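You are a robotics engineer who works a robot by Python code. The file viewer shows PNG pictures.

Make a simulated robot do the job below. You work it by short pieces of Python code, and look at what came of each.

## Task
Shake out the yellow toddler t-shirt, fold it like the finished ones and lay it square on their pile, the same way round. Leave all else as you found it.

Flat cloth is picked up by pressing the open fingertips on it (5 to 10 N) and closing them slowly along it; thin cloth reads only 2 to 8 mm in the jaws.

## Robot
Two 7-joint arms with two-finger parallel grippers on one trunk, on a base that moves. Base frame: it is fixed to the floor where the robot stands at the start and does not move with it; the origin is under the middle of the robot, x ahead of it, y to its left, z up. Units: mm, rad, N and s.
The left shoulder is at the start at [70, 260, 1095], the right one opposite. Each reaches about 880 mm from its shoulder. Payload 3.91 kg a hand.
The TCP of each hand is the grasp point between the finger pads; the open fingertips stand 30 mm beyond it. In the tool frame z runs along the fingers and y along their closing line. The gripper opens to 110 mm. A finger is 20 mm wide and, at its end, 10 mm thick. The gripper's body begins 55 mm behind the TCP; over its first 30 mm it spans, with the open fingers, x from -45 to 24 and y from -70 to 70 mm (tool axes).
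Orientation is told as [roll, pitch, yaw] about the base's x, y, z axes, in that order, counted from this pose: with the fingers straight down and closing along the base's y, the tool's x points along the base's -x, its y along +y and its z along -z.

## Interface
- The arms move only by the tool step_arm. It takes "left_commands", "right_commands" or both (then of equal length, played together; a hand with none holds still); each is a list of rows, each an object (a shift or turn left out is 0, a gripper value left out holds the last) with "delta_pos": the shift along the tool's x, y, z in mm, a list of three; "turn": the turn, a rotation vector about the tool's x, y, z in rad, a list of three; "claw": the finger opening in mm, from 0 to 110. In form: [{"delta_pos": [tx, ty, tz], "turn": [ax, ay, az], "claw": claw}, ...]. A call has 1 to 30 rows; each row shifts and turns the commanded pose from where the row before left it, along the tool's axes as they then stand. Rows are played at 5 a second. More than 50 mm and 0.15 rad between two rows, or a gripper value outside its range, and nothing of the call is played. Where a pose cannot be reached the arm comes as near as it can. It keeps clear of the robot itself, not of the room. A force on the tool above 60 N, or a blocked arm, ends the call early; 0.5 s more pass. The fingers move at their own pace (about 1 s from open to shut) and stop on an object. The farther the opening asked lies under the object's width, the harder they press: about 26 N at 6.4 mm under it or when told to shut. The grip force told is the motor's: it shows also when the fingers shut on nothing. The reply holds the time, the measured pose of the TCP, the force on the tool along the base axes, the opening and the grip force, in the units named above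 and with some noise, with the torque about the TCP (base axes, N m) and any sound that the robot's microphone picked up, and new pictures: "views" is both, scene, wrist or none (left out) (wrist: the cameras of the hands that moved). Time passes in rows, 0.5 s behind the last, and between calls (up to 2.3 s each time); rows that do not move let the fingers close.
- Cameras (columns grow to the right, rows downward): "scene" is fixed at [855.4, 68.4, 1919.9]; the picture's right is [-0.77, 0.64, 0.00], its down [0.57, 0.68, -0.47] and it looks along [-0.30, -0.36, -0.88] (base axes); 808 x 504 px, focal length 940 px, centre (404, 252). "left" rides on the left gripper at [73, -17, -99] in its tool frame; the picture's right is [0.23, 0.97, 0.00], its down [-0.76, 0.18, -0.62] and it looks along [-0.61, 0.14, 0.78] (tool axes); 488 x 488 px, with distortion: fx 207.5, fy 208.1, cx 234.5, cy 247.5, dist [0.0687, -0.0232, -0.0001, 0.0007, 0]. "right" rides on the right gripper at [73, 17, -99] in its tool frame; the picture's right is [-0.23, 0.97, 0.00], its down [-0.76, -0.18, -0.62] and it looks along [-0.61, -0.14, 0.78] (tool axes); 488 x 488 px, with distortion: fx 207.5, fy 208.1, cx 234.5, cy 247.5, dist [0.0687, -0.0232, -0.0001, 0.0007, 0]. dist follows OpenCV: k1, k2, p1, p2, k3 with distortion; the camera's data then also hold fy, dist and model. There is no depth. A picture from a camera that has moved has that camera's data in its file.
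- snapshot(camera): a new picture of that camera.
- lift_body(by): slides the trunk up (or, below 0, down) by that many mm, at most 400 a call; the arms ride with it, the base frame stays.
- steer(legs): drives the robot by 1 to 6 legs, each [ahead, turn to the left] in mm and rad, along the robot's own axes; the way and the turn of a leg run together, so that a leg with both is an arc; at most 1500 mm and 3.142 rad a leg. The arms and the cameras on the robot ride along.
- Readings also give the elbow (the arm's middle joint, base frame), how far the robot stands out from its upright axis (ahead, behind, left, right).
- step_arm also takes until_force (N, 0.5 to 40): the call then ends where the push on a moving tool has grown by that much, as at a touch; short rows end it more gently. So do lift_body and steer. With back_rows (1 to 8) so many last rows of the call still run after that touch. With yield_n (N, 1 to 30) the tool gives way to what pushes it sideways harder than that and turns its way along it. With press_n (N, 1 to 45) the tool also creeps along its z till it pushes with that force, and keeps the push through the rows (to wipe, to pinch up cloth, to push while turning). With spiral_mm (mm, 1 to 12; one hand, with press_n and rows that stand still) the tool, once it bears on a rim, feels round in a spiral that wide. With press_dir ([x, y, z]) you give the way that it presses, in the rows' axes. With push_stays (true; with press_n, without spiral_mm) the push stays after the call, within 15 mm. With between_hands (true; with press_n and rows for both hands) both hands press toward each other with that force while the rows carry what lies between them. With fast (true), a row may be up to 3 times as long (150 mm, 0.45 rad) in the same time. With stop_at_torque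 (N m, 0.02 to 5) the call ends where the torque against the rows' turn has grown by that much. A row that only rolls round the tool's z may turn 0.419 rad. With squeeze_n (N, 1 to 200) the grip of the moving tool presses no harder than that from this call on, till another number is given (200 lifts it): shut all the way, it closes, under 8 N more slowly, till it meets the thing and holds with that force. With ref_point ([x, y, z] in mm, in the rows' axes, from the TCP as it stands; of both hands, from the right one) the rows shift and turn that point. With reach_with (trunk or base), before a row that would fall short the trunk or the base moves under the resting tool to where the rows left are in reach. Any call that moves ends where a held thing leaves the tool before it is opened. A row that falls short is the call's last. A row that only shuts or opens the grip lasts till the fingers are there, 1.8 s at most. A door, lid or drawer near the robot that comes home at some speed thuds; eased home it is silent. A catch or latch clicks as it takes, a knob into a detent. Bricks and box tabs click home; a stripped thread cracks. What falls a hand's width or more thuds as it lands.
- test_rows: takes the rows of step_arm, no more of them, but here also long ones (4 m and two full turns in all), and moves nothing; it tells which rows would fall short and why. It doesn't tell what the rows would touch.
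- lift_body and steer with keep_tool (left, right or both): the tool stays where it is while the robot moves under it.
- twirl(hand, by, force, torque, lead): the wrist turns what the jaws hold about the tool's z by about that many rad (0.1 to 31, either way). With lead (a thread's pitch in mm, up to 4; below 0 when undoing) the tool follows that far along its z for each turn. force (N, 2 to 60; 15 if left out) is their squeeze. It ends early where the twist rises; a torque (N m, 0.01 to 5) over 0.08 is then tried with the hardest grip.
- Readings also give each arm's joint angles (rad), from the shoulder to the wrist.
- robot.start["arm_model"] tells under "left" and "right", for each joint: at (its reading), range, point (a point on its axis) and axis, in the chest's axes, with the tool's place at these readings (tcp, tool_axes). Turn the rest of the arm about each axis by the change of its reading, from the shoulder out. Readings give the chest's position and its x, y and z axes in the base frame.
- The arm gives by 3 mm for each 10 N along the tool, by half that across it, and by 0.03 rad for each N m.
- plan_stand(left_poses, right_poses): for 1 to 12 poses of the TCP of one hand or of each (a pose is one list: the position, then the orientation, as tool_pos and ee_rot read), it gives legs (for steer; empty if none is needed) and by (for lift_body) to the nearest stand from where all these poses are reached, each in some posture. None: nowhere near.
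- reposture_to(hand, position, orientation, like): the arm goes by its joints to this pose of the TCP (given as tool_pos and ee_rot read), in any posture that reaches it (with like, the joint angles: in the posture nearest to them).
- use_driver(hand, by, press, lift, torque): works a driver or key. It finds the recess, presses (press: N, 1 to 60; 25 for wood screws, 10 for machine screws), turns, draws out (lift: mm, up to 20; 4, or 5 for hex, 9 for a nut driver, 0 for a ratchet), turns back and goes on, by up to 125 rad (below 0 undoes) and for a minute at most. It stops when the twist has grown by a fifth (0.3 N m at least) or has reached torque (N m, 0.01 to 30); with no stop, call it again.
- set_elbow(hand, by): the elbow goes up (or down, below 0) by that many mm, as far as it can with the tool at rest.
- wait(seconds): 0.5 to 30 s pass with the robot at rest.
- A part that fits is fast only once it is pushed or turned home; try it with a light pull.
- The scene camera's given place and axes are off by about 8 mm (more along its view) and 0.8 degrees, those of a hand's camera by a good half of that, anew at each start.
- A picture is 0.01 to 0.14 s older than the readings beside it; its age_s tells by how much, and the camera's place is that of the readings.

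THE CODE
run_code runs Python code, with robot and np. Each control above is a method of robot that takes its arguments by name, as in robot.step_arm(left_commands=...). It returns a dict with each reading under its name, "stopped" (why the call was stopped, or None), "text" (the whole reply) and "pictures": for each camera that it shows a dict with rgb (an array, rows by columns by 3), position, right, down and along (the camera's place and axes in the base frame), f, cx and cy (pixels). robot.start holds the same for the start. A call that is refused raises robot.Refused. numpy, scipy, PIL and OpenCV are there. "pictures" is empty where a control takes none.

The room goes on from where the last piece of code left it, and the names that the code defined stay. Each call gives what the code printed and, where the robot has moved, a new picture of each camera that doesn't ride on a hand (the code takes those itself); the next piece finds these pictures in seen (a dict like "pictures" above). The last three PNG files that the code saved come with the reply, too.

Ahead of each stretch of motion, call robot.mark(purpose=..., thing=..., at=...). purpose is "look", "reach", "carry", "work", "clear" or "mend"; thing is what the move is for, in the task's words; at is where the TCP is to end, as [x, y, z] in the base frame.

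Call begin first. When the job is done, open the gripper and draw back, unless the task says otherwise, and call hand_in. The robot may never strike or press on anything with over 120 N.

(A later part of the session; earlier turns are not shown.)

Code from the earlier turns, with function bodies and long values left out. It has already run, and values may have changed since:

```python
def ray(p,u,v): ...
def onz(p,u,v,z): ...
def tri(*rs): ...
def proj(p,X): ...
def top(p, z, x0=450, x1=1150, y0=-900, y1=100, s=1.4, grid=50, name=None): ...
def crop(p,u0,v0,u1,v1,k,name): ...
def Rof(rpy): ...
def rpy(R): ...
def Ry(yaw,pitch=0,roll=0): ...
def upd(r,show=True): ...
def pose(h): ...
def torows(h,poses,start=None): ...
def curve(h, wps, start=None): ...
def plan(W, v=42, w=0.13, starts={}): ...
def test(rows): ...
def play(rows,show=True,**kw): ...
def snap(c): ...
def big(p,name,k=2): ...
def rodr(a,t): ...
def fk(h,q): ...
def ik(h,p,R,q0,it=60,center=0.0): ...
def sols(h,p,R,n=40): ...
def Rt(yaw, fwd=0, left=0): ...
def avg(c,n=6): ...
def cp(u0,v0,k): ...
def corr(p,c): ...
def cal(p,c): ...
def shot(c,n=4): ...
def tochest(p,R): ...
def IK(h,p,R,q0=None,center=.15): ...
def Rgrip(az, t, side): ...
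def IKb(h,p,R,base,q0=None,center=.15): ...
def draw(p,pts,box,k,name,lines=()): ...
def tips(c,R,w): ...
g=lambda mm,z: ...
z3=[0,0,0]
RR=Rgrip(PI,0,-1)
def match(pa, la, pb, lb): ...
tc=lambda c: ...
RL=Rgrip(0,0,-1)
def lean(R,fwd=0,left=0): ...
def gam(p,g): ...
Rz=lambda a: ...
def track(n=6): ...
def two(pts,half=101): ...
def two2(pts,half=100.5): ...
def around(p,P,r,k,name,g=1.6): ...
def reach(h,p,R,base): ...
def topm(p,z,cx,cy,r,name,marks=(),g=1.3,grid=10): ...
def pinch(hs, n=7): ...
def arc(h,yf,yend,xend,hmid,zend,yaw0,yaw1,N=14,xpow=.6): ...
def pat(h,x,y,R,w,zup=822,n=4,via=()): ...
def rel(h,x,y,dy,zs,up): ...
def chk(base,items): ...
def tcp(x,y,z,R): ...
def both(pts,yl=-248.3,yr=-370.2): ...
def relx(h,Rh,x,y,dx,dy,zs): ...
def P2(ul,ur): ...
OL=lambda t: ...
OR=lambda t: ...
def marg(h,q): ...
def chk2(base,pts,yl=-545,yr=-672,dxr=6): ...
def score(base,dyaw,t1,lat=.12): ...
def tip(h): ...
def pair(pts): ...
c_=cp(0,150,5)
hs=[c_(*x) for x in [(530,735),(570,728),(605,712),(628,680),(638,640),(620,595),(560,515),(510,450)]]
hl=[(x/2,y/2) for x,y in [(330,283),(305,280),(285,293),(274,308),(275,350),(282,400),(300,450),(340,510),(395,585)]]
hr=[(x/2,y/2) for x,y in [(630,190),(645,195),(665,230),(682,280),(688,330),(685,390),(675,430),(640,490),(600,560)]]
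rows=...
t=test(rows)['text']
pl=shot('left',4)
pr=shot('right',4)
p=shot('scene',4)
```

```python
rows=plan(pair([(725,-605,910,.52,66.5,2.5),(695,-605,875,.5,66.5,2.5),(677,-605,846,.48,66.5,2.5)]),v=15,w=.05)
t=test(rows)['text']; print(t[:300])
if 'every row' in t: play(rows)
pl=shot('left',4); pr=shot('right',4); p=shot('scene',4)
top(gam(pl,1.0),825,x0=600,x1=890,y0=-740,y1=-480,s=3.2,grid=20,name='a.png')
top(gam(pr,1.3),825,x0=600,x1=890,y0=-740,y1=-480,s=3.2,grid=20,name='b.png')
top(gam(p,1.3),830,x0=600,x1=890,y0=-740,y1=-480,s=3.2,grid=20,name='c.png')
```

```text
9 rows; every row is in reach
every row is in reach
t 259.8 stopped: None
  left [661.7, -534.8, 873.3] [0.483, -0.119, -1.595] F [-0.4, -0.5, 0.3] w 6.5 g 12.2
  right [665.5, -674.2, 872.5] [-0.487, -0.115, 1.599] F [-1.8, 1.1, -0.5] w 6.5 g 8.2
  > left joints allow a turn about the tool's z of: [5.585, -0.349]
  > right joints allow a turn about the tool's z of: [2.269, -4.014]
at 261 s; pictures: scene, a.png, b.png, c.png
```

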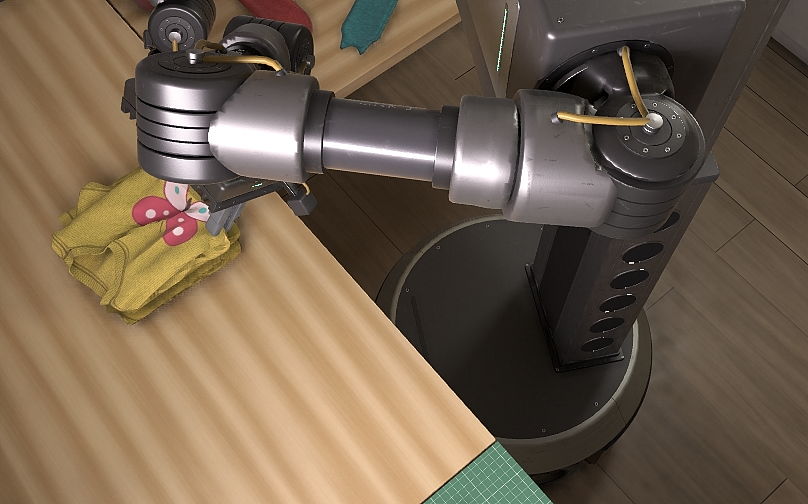

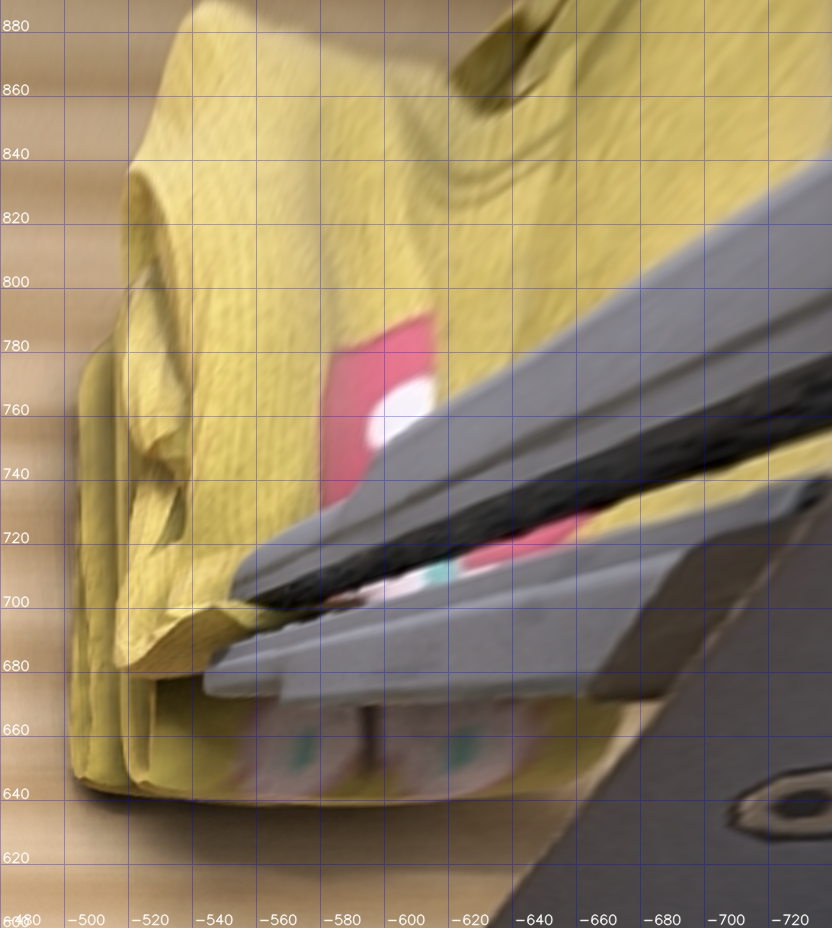

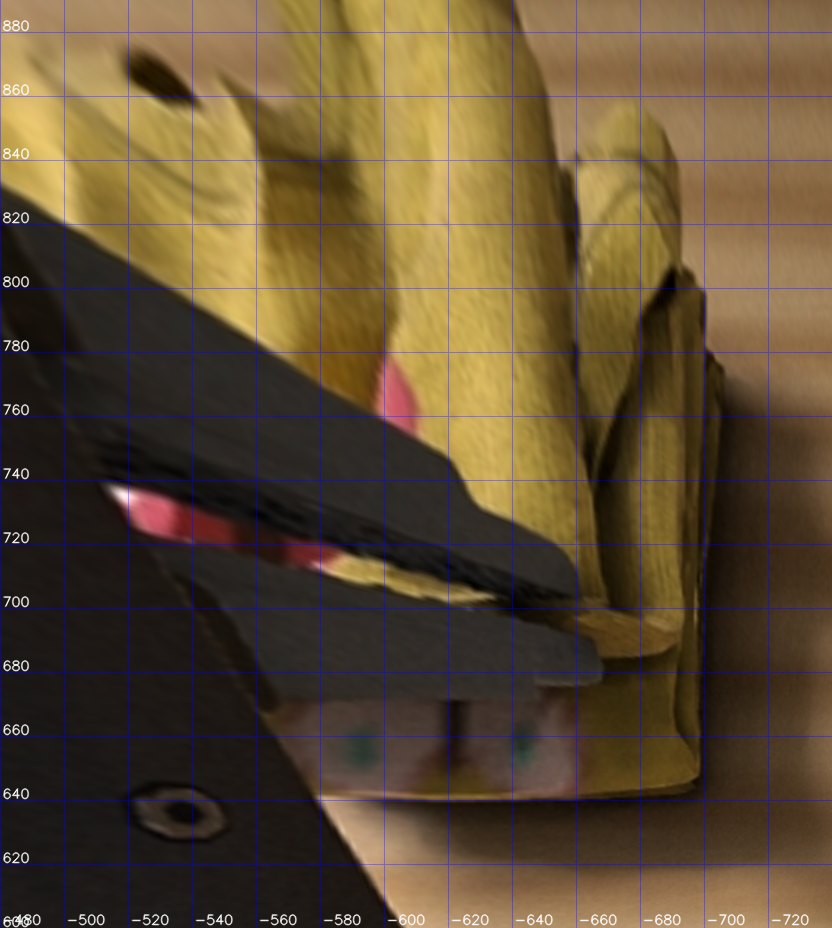

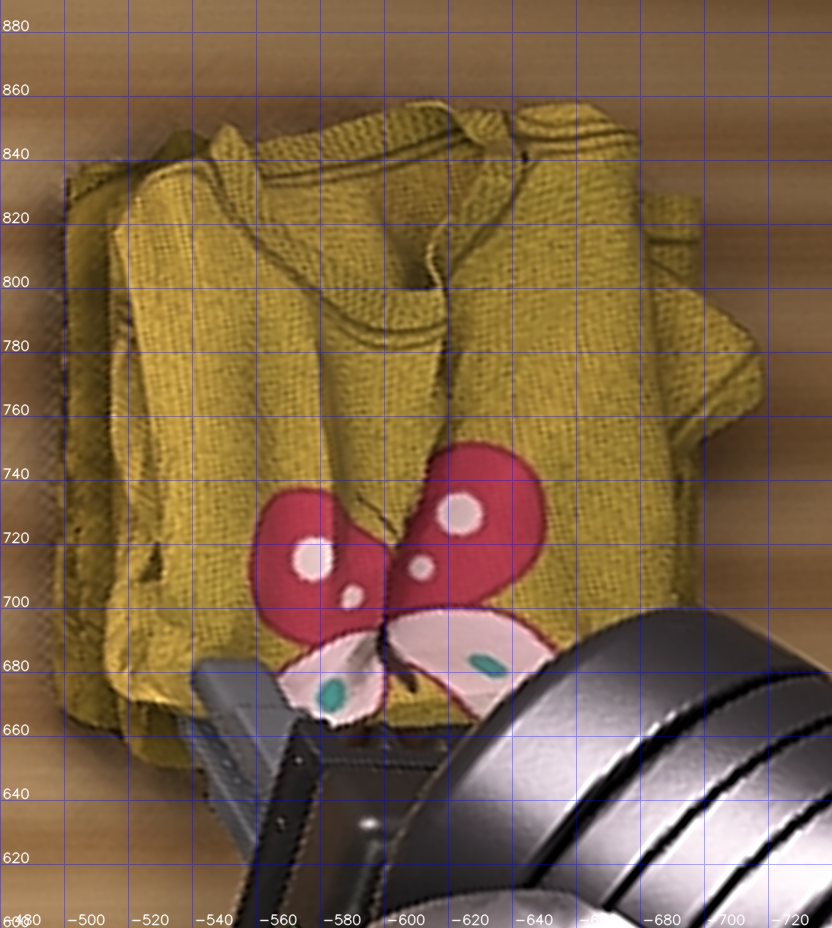

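```python
rows=plan(pair([(667,-607,836,.48,67,1),(662,-608,826,.48,67.5,0)]),v=7,w=.05)
t=test(rows)['text']; print(t[:300])
if 'every row' in t: play(rows)
pl=shot('left',4); pr=shot('right',4); p=shot('scene',4)
big(pl,'a.png'); big(pr,'b.png')
top(gam(p,1.3),830,x0=600,x1=890,y0=-740,y1=-480,s=3.2,grid=20,name='c.png')
```

```text
4 rows; every row is in reach
every row is in reach
t 262.2 stopped: None
  left [647.9, -536.5, 855.8] [0.489, -0.113, -1.604] F [0.2, 0.6, 9.0] w 7.6 g 15.3
  right [649.2, -677.8, 856.0] [-0.485, -0.115, 1.599] F [-0.1, 1.9, 5.1] w 7.8 g 11.3
  > left joints allow a turn about the tool's z of: [5.585, -0.349]
  > right joints allow a turn about the tool's z of: [2.443, -3.84]
at 262 s; pictures: scene, a.png, b.png, c.png
```

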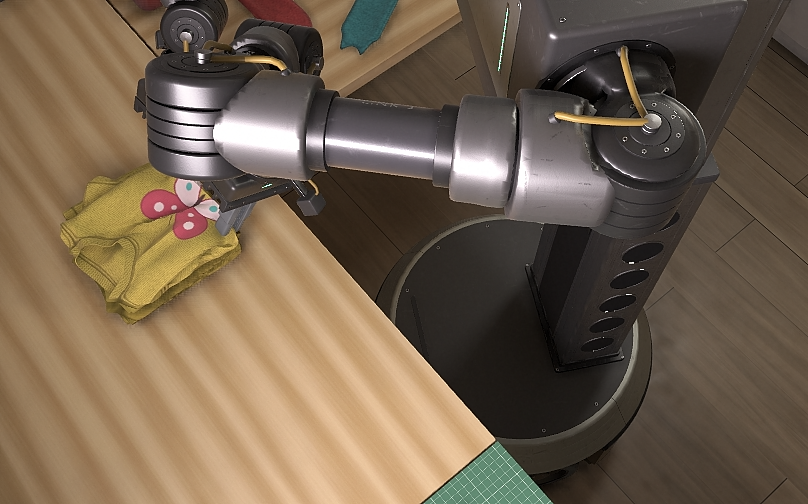

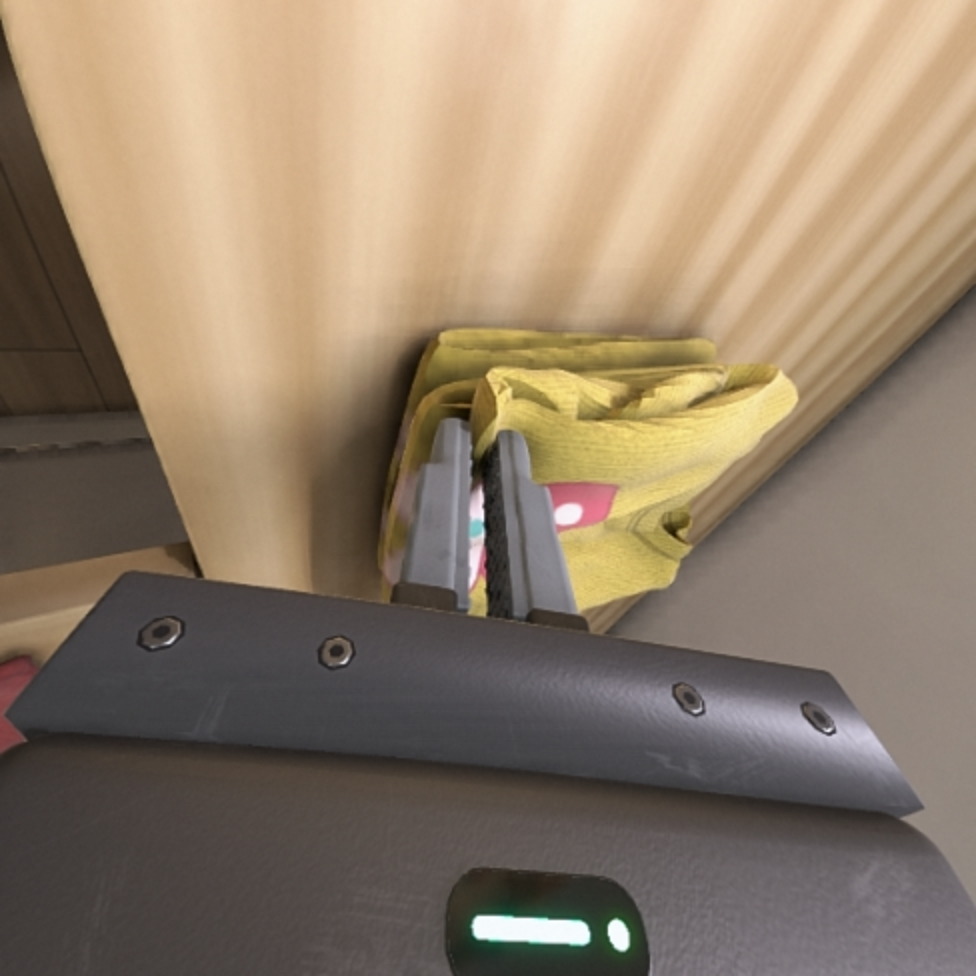

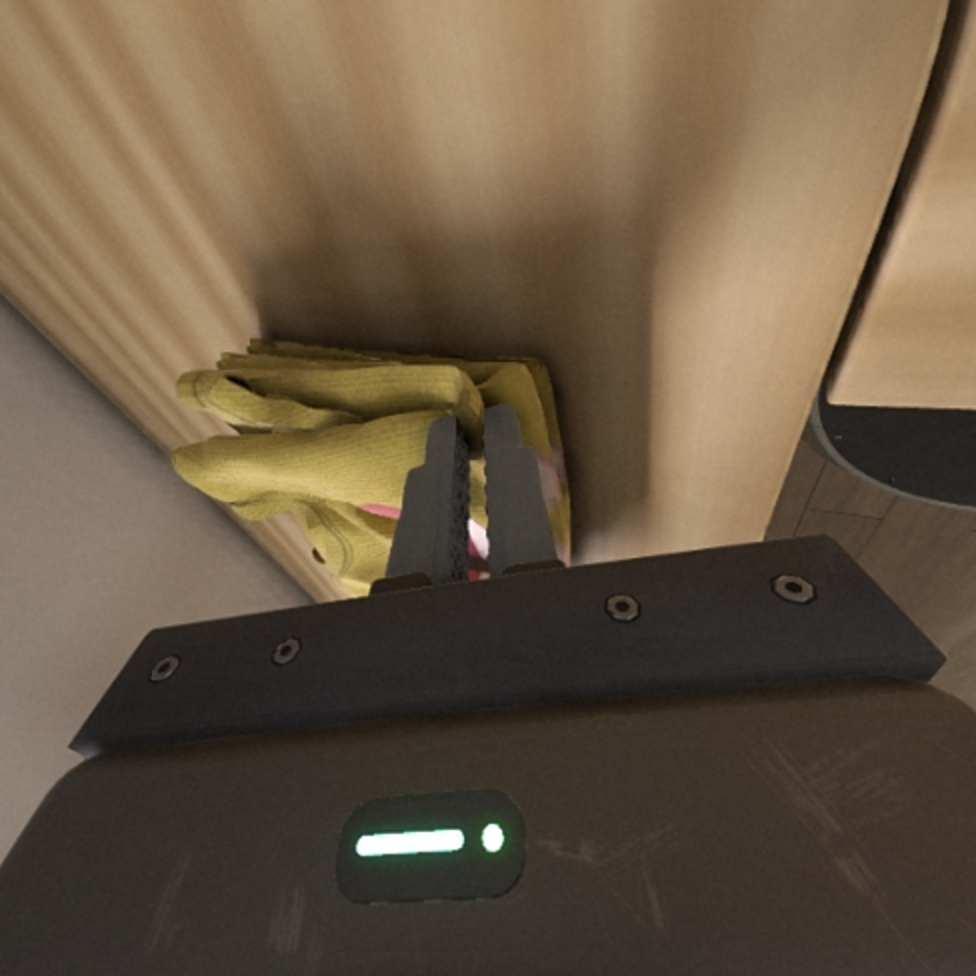

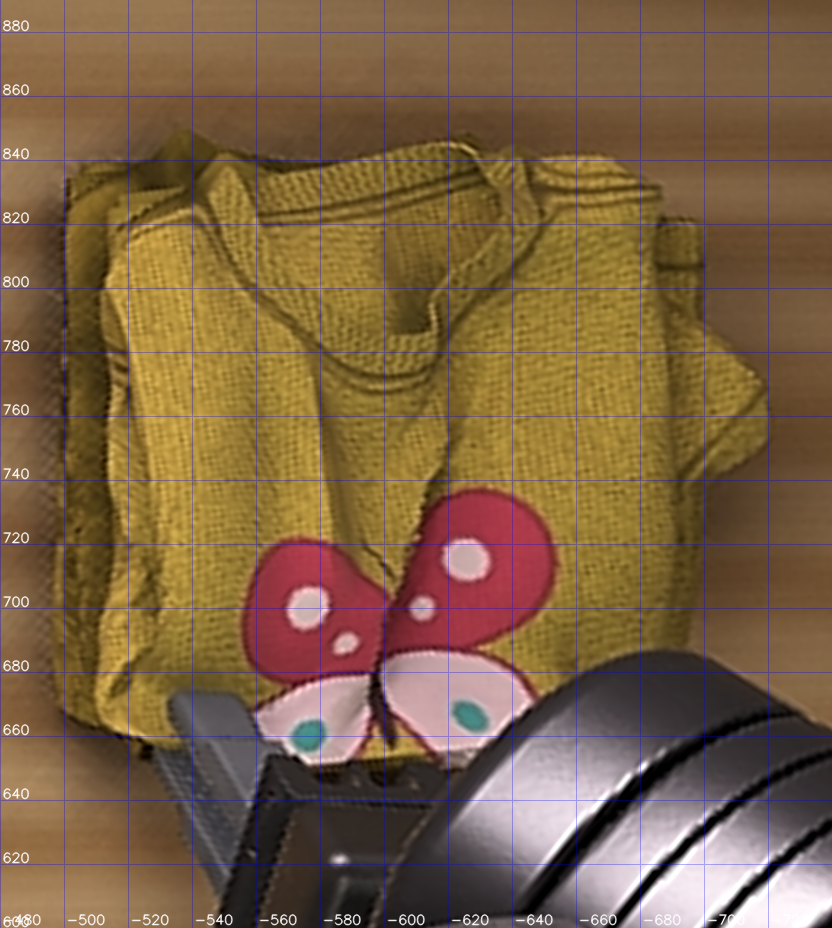

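```python
robot.mark(purpose='clear',thing='yellow toddler t-shirt: let go on the pile',at=[660,-690,935])
def relb(h,O,dy):
    c=tip(h); R=O(.48); d=R[:,2]; Lq=[]
    for dx,dz,w in((0,4,20),(-1,7,20),(-1,8,20)): Lq.append((c+[dx,0,dz]-30*d,R,w))
    e=c+[-1,0,8]
    for s in(7,18,32): Lq.append((e-s*d-30*d,R,20))
    e=e-32*d
    for dx,dz,t,a in((0,14,.42,.1),(6,27,.33,.4),(16,36,.24,.75),(26,40,.15,1)): Lq.append((tcp(e[0]+dx,e[1]+dy*a,e[2]+dz,O(t)),O(t),20))
    return torows(h,Lq)
rows={'left':relb('left',OL,20),'right':relb('right',OR,-20)}
t=test(rows)['text']; print(t[:300])
if 'every row' in t: play(rows)
pl=shot('left',4); pr=shot('right',4); p=shot('scene',4)
big(pl,'a.png'); big(pr,'b.png')
top(gam(p,1.3),835,x0=600,x1=890,y0=-740,y1=-480,s=3.2,grid=20,name='c.png')
```

```text
10 rows; every row is in reach
every row is in reach
t 265.6 stopped: None
  left [668.5, -511.8, 930.9] [0.141, -0.122, -1.574] F [-0.2, 0.1, 0.4] w 20.5 g 0.1
  right [668.9, -703.0, 932.3] [-0.14, -0.12, 1.576] F [-0.9, 0.0, -0.2] w 19.7 g 0.0
  > left joints allow a turn about the tool's z of: [5.411, -0.698]
  > right joints allow a turn about the tool's z of: [2.269, -4.014]
at 266 s; pictures: scene, a.png, b.png, c.png
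```

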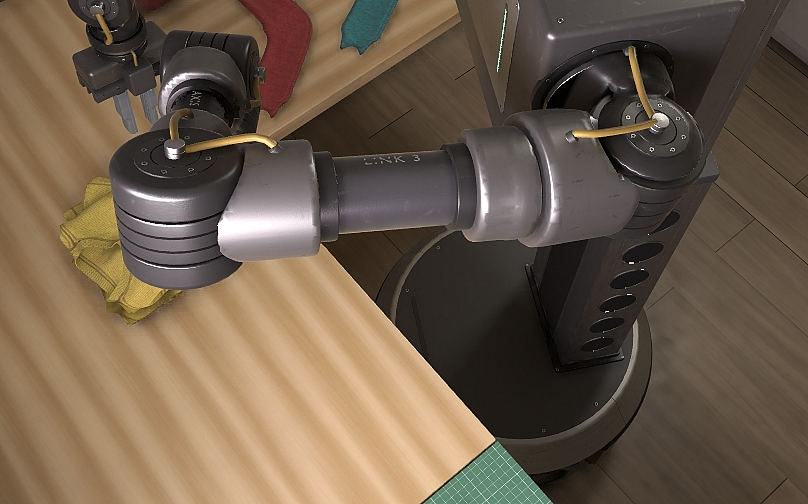

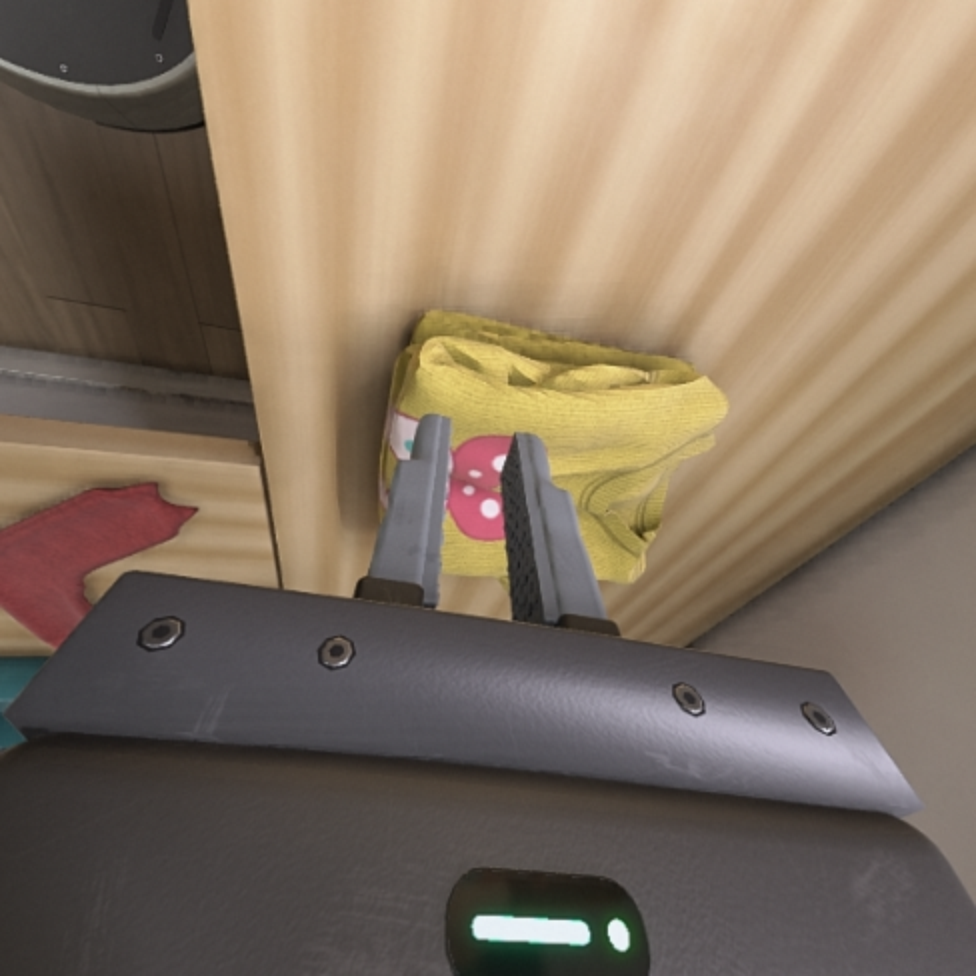

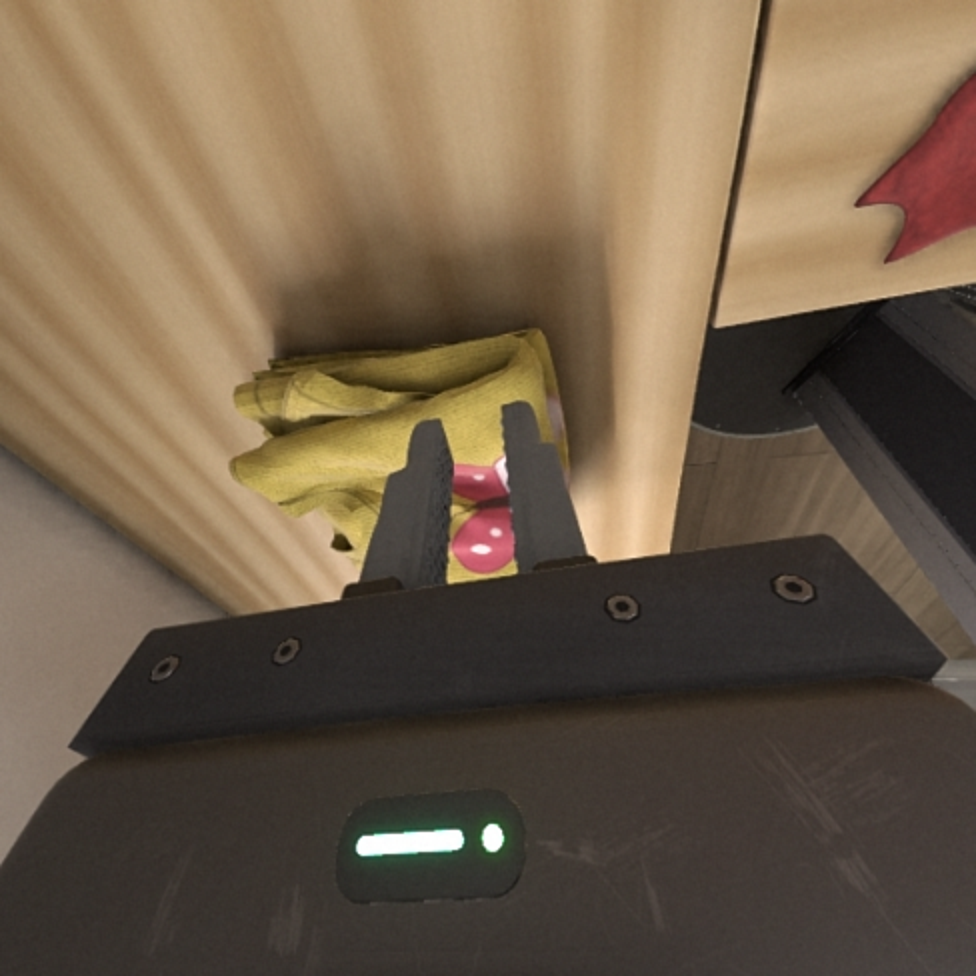

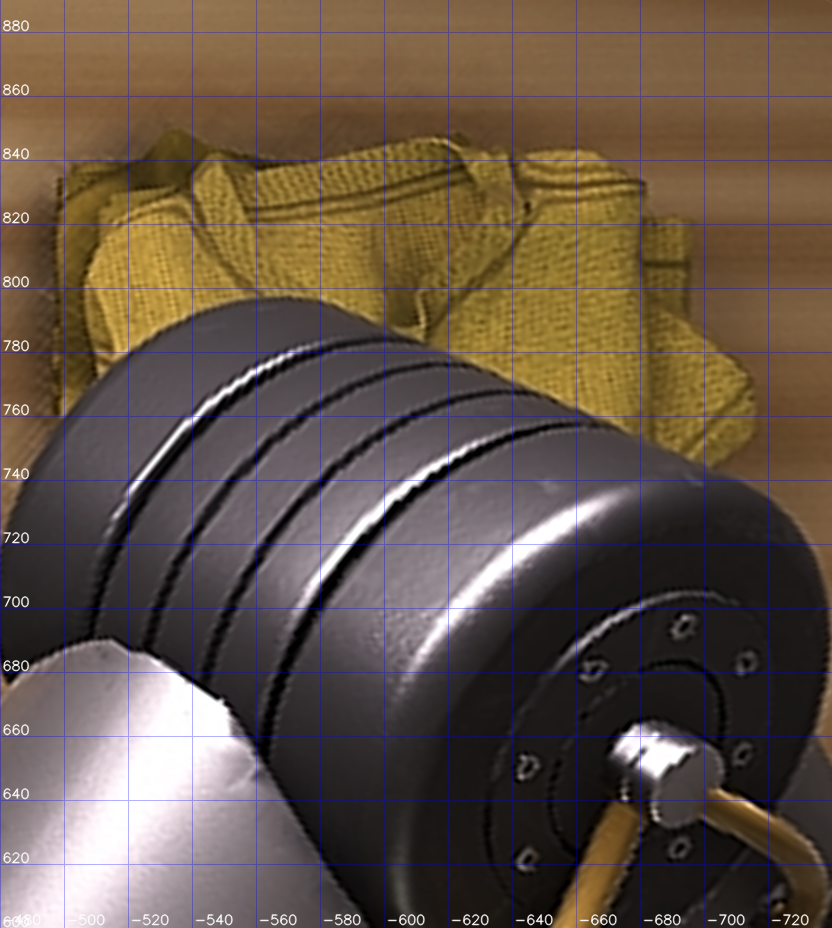

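```python
crop(gam(pl,.9),180,145,380,305,5,'a.png'); crop(gam(pr,1.3),100,150,300,310,5,'b.png')
print('right spot',P2((490,508),(478,479)))
print('left small',P2((475,474),(495,533)))
print('left spot',P2((500,463),(481,549)))
# scene + right camera
def SR_(xy,ur,z=835):
    u,v=proj(p,np.array([xy[0],xy[1],z],float)); X,e=tri(ray(p,u,v),ray(pr,ur[0]/2-.25,ur[1]/2-.25)); return X.round(1),round(e[0],1)
def SL_(xy,ul,z=835):
    u,v=proj(p,np.array([xy[0],xy[1],z],float)); X,e=tri(ray(p,u,v),ray(pl,ul[0]/2-.25,ul[1]/2-.25)); return X.round(1),round(e[0],1)
print('right shoulder seam end',SR_((832,-682),(232,462)))
print('sleeve corner',SR_((768,-716),(298,375)))
print('hem corner',SR_((821,-695),(238,388)))
print('left collar tip',SL_((841,-549),(715,445)))
print('left shoulder',SL_((828,-533),(728,405)))
print('collar front',SL_((786,-612),(610,515)))
```

```text
right spot (array([ 706.8, -614.1,  839.6]), np.float64(7.9))
left small (array([ 694.4, -577.7,  850.8]), np.float64(0.2))
left spot (array([ 705.6, -565.4,  853.8]), np.float64(1.0))
right shoulder seam end (array([ 832. , -665.4,  858.1]), np.float64(0.8))
sleeve corner (array([ 768.6, -705.8,  848.4]), np.float64(0.6))
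hem corner (array([ 820.2, -696. ,  832.3]), np.float64(1.0))
left collar tip (array([ 840.9, -550.6,  832.7]), np.float64(0.2))
left shoulder (array([ 828. , -527.6,  835.2]), np.float64(4.6))
collar front (array([ 787.6, -599.3,  854. ]), np.float64(0.8))
at 266 s; pictures: a.png, b.png
```

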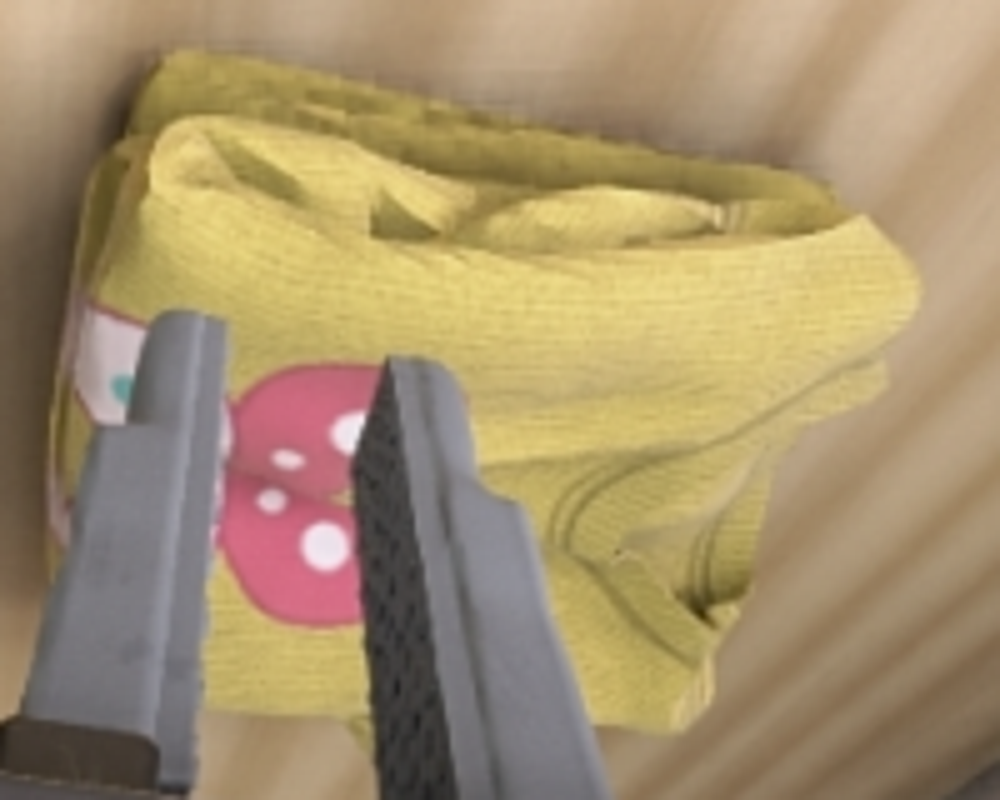

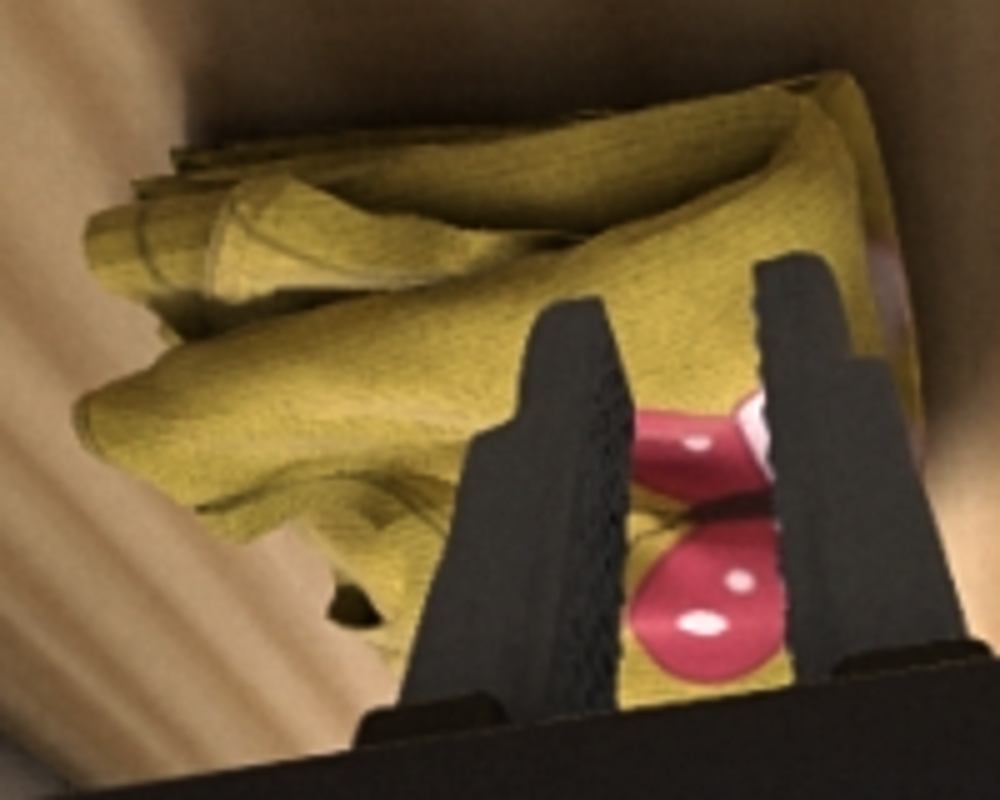

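```python
HL=lean(RL,.05,-.22); HR=lean(RR,.1,.22)
W={'left':[(tcp(740,-538,900,lean(RL,.1,-.18)),lean(RL,.1,-.18),56),(tcp(772,-546,872,HL),HL,56),(tcp(774,-548,841,HL),HL,56)],
   'right':[(tcp(745,-665,905,lean(RR,.12,.18)),lean(RR,.12,.18),56),(tcp(780,-648,880,HR),HR,56),(tcp(783,-646,843,HR),HR,56)]}
rows=plan(W,v=20); t=test(rows)['text']; print(t[:400])
robot.mark(purpose='work',thing='yellow toddler t-shirt: smooth it flat on the pile',at=[780,-680,872])
if 'every row' in t:
    play(rows)
    pl=shot('left',4); pr=shot('right',4); p=shot('scene',4)
    big(pl,'a.png'); big(pr,'b.png')
    top(gam(p,1.3),835,x0=600,x1=890,y0=-740,y1=-480,s=3.2,grid=20,name='c.png')
```

```text
9 rows; every row is in reach
every row is in reach
t 268.2 stopped: None
  left [772.8, -542.3, 870.5] [0.052, -0.213, -1.576] F [-0.3, -0.1, 0.6] w 56.4 g 0.0
  right [779.9, -652.1, 872.2] [-0.103, -0.22, 1.585] F [-0.4, 0.3, 0.6] w 55.6 g 0.1
  > left joints allow a turn about the tool's z of: [5.061, -1.396]
  > right joints allow a turn about the tool's z of: [2.793, -4.014]
at 268 s; pictures: scene, a.png, b.png, c.png
```

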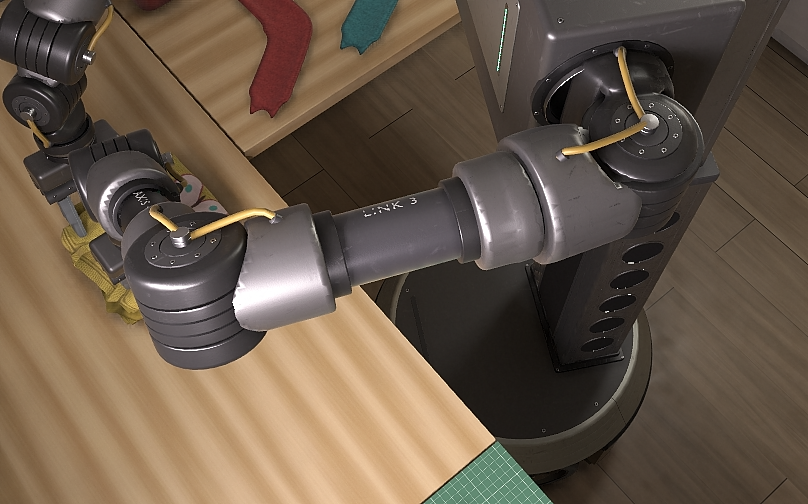

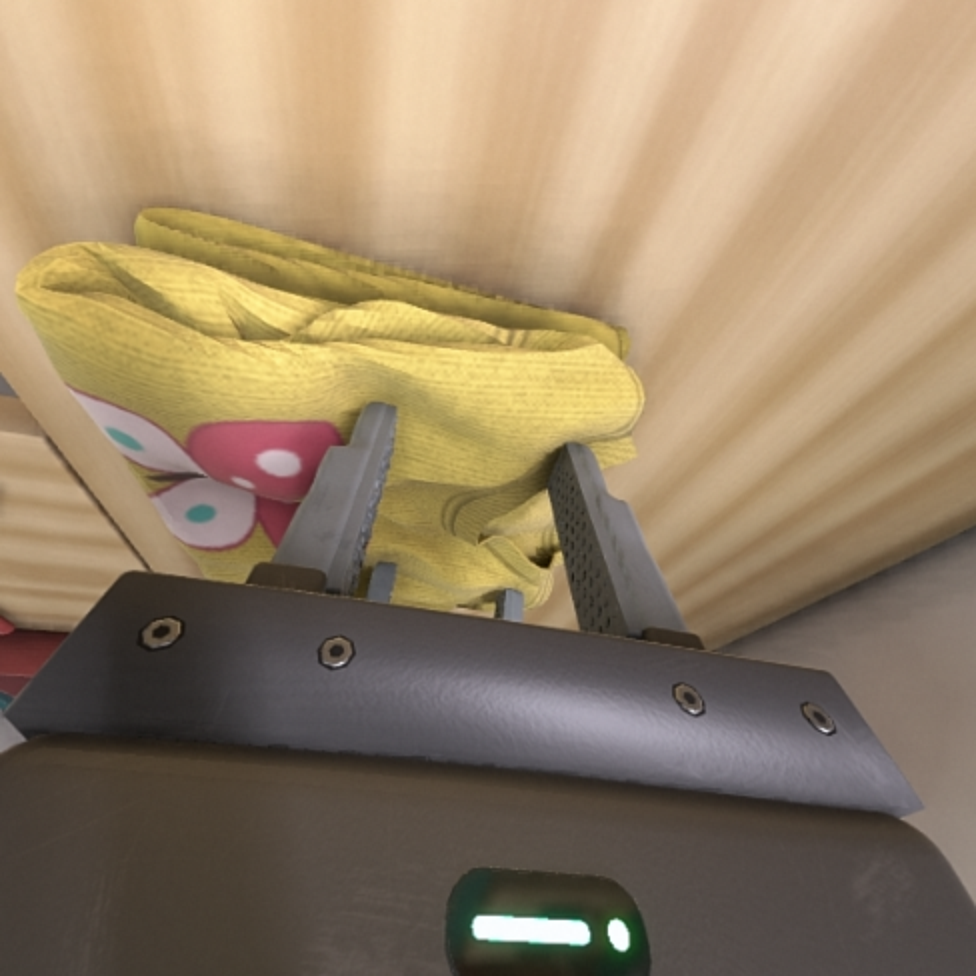

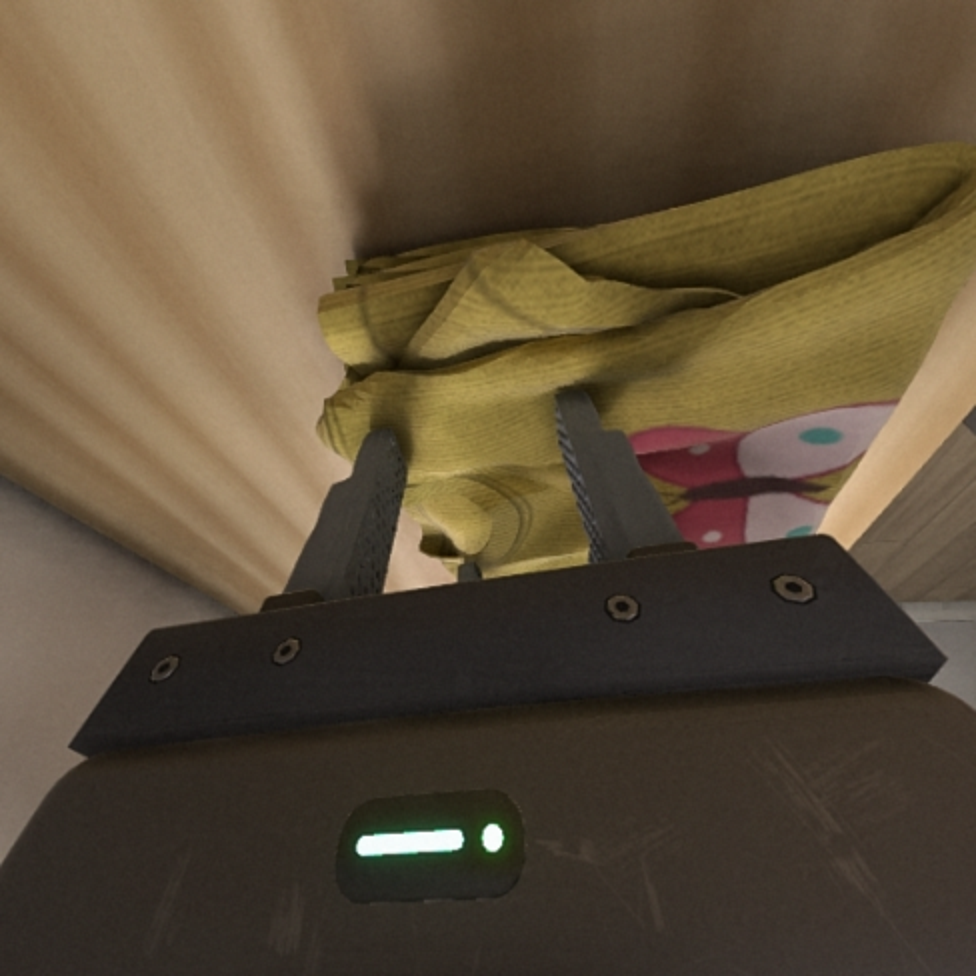

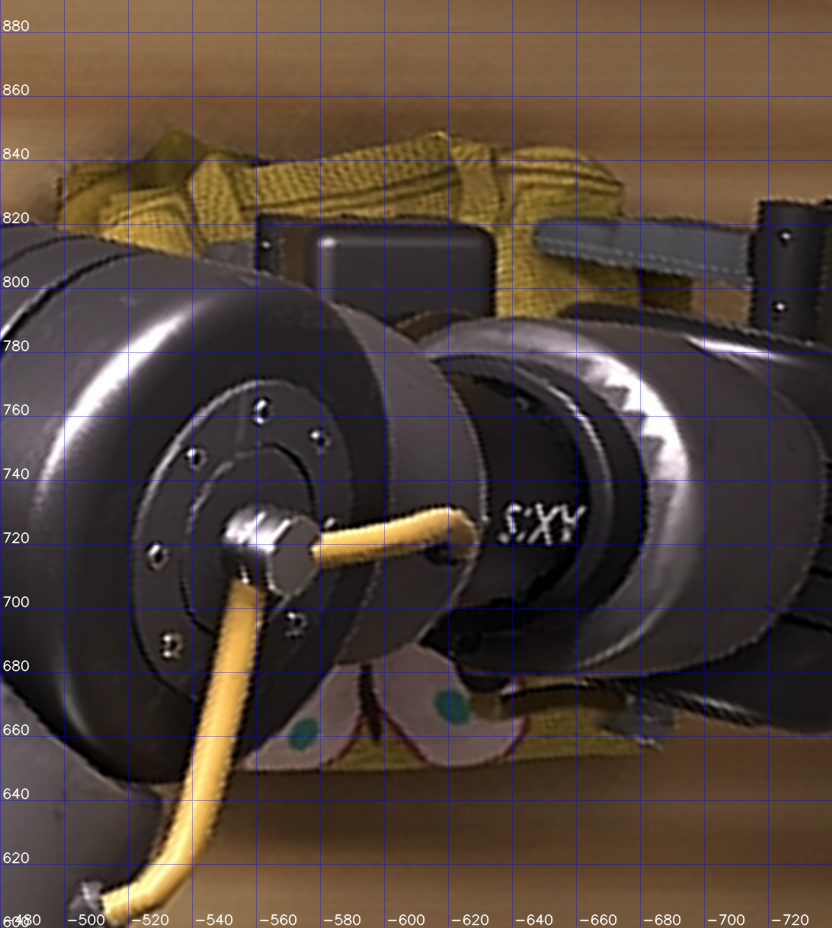

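```python
W={'left':[(tcp(774,-550,838,HL),HL,56),(tcp(774,-557,837,HL),HL,56)],
   'right':[(tcp(783,-654,840,HR),HR,56),(tcp(781,-673,840,HR),HR,56)]}
rows=plan(W,v=5); t=test(rows)['text']; print(t[:400])
if 'every row' in t:
    play(rows)
    pl=shot('left',4); pr=shot('right',4); p=shot('scene',4)
    big(pl,'a.png'); big(pr,'b.png')
    top(gam(p,1.3),835,x0=600,x1=890,y0=-740,y1=-480,s=3.2,grid=20,name='c.png')
```

```text
6 rows; every row is in reach
every row is in reach
t 270.9 stopped: None
  left [771.7, -550.8, 866.6] [0.054, -0.223, -1.578] F [0.3, 0.5, 0.8] w 56.4 g 0.0
  right [777.9, -680.0, 869.2] [-0.103, -0.22, 1.583] F [-0.2, 0.6, 0.7] w 55.6 g 0.0
  > left joints allow a turn about the tool's z of: [5.061, -1.396]
  > right joints allow a turn about the tool's z of: [2.967, -4.014]
at 271 s; pictures: scene, a.png, b.png, c.png
```

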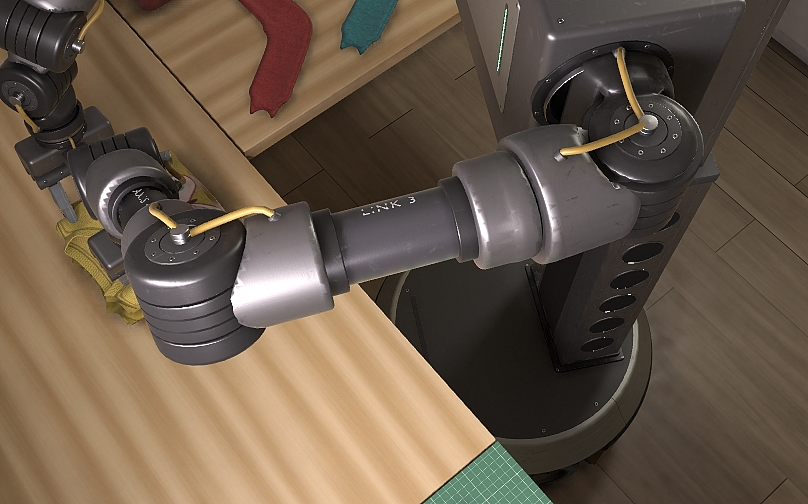

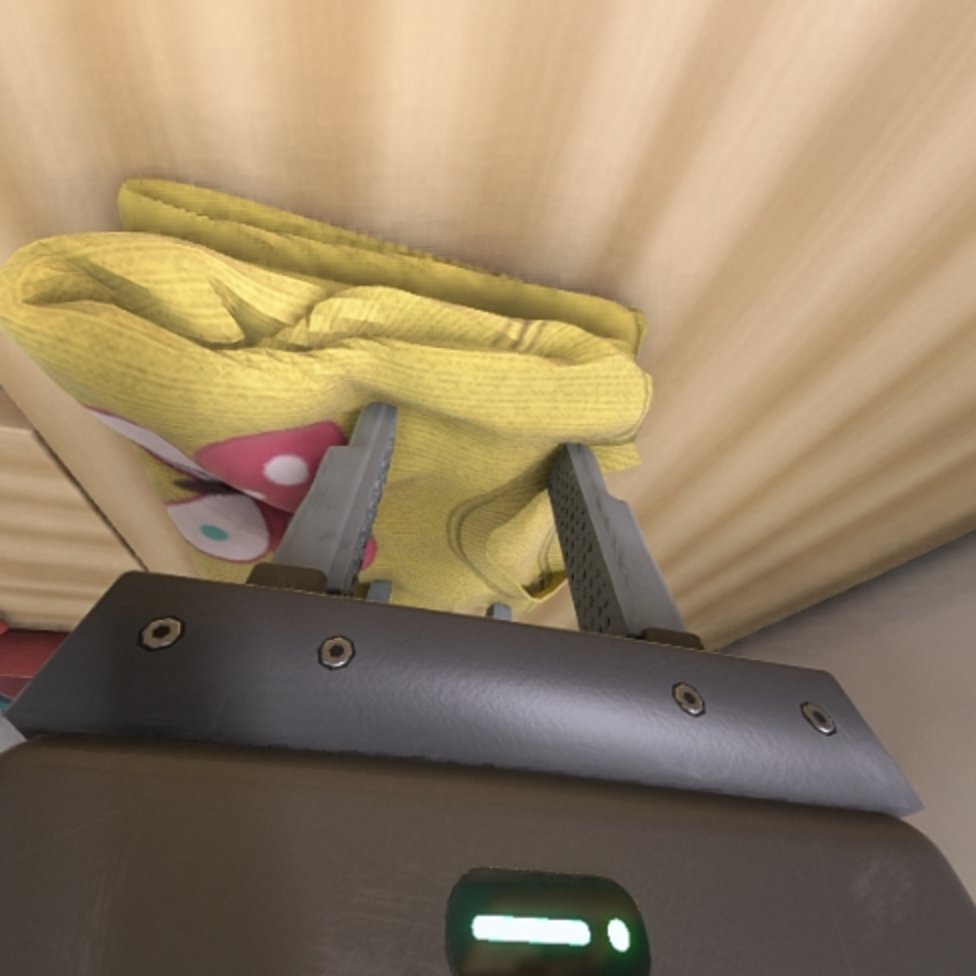

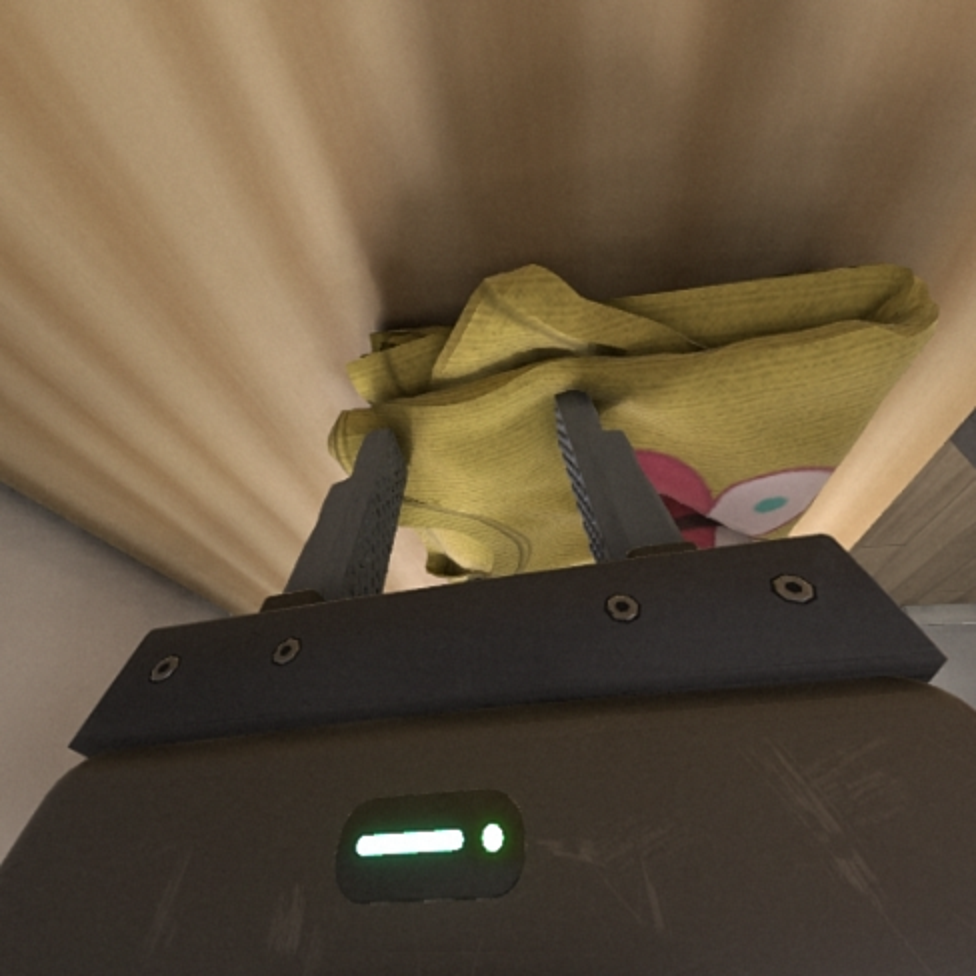

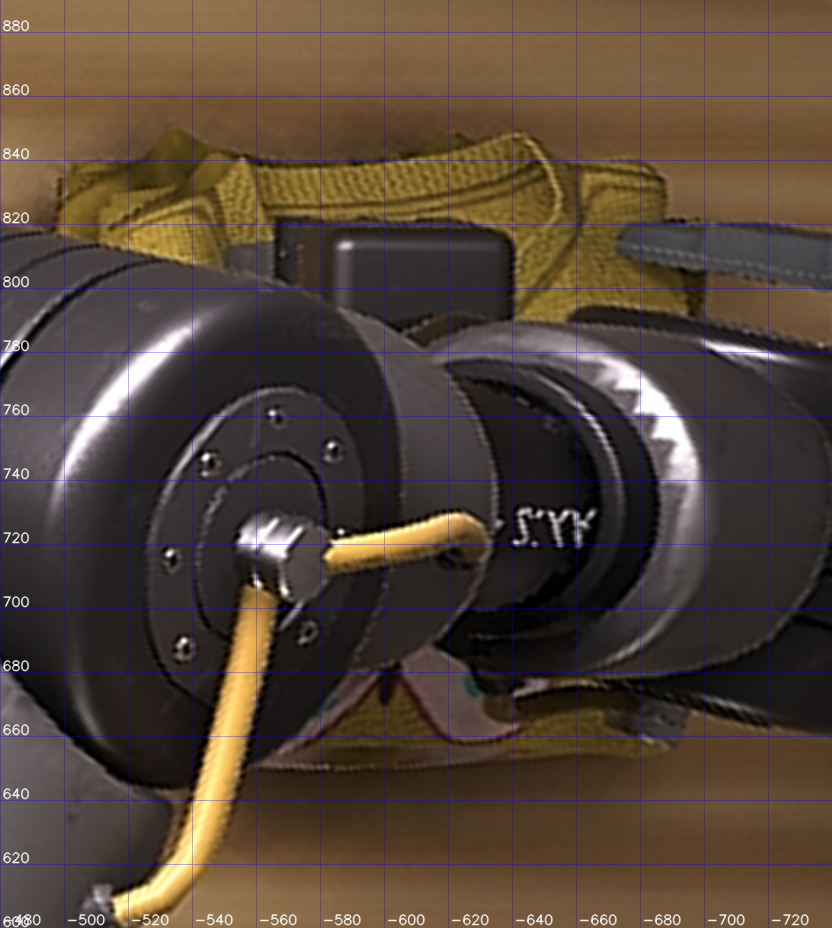

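```python
rws=[{'delta_pos':[0,0,2]},{'delta_pos':[0,0,1]}]+[{'delta_pos':z3}]*3
r=upd(robot.step_arm(left_commands=rws,right_commands=rws,press_n=5)); print(tip('left'),tip('right'))
a,b=tip('left'),tip('right')
TR=lean(RR,.12,.3)
W={'left':[(tcp(a[0],a[1],a[2]+22,HL),HL,56),(tcp(a[0]-12,a[1]+4,885,HL),HL,56),(tcp(735,-545,900,HL),HL,56)],
   'right':[(tcp(b[0],b[1],b[2]+22,HR),HR,56),(tcp(b[0]-4,b[1]-14,880,HR),HR,30),(tcp(765,-732,885,TR),TR,20)]}
rows=plan(W,v=18); t=test(rows)['text']; print(t[:400])
if 'every row' in t:
    play(rows)
    pl=shot('left',4); pr=shot('right',4); p=shot('scene',4)
    big(pl,'a.png'); big(pr,'b.png')
    top(gam(p,1.3),835,x0=600,x1=890,y0=-740,y1=-480,s=3.2,grid=20,name='c.png')
```

```text
t 272.3 stopped: None
  left [772.0, -551.8, 863.6] [0.052, -0.222, -1.578] F [0.5, 0.8, 3.3] w 56.4 g 0.1
  right [778.1, -678.6, 864.7] [-0.101, -0.218, 1.583] F [-0.2, 0.1, 4.6] w 55.6 g 0.1
  > left joints allow a turn about the tool's z of: [5.061, -1.396]
  > right joints allow a turn about the tool's z of: [2.967, -4.014]
[ 773.51 -558.41  834.38] [ 781.05 -672.11  835.56]
6 rows; every row is in reach
every row is in reach
t 274.7 stopped: None
  left [733.8, -538.3, 928.1] [0.054, -0.223, -1.576] F [0.4, -0.2, -0.1] w 56.4 g 0.0
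  right [761.7, -741.2, 910.9] [-0.124, -0.304, 1.59] F [-0.4, 0.1, -0.3] w 19.7 g 0.1
  > left joints allow a turn about the tool's z of: [5.236, -1.047]
  > right joints allow a turn about the tool's z of: [2.967, -3.84]
at 275 s; pictures: scene, a.png, b.png, c.png
```

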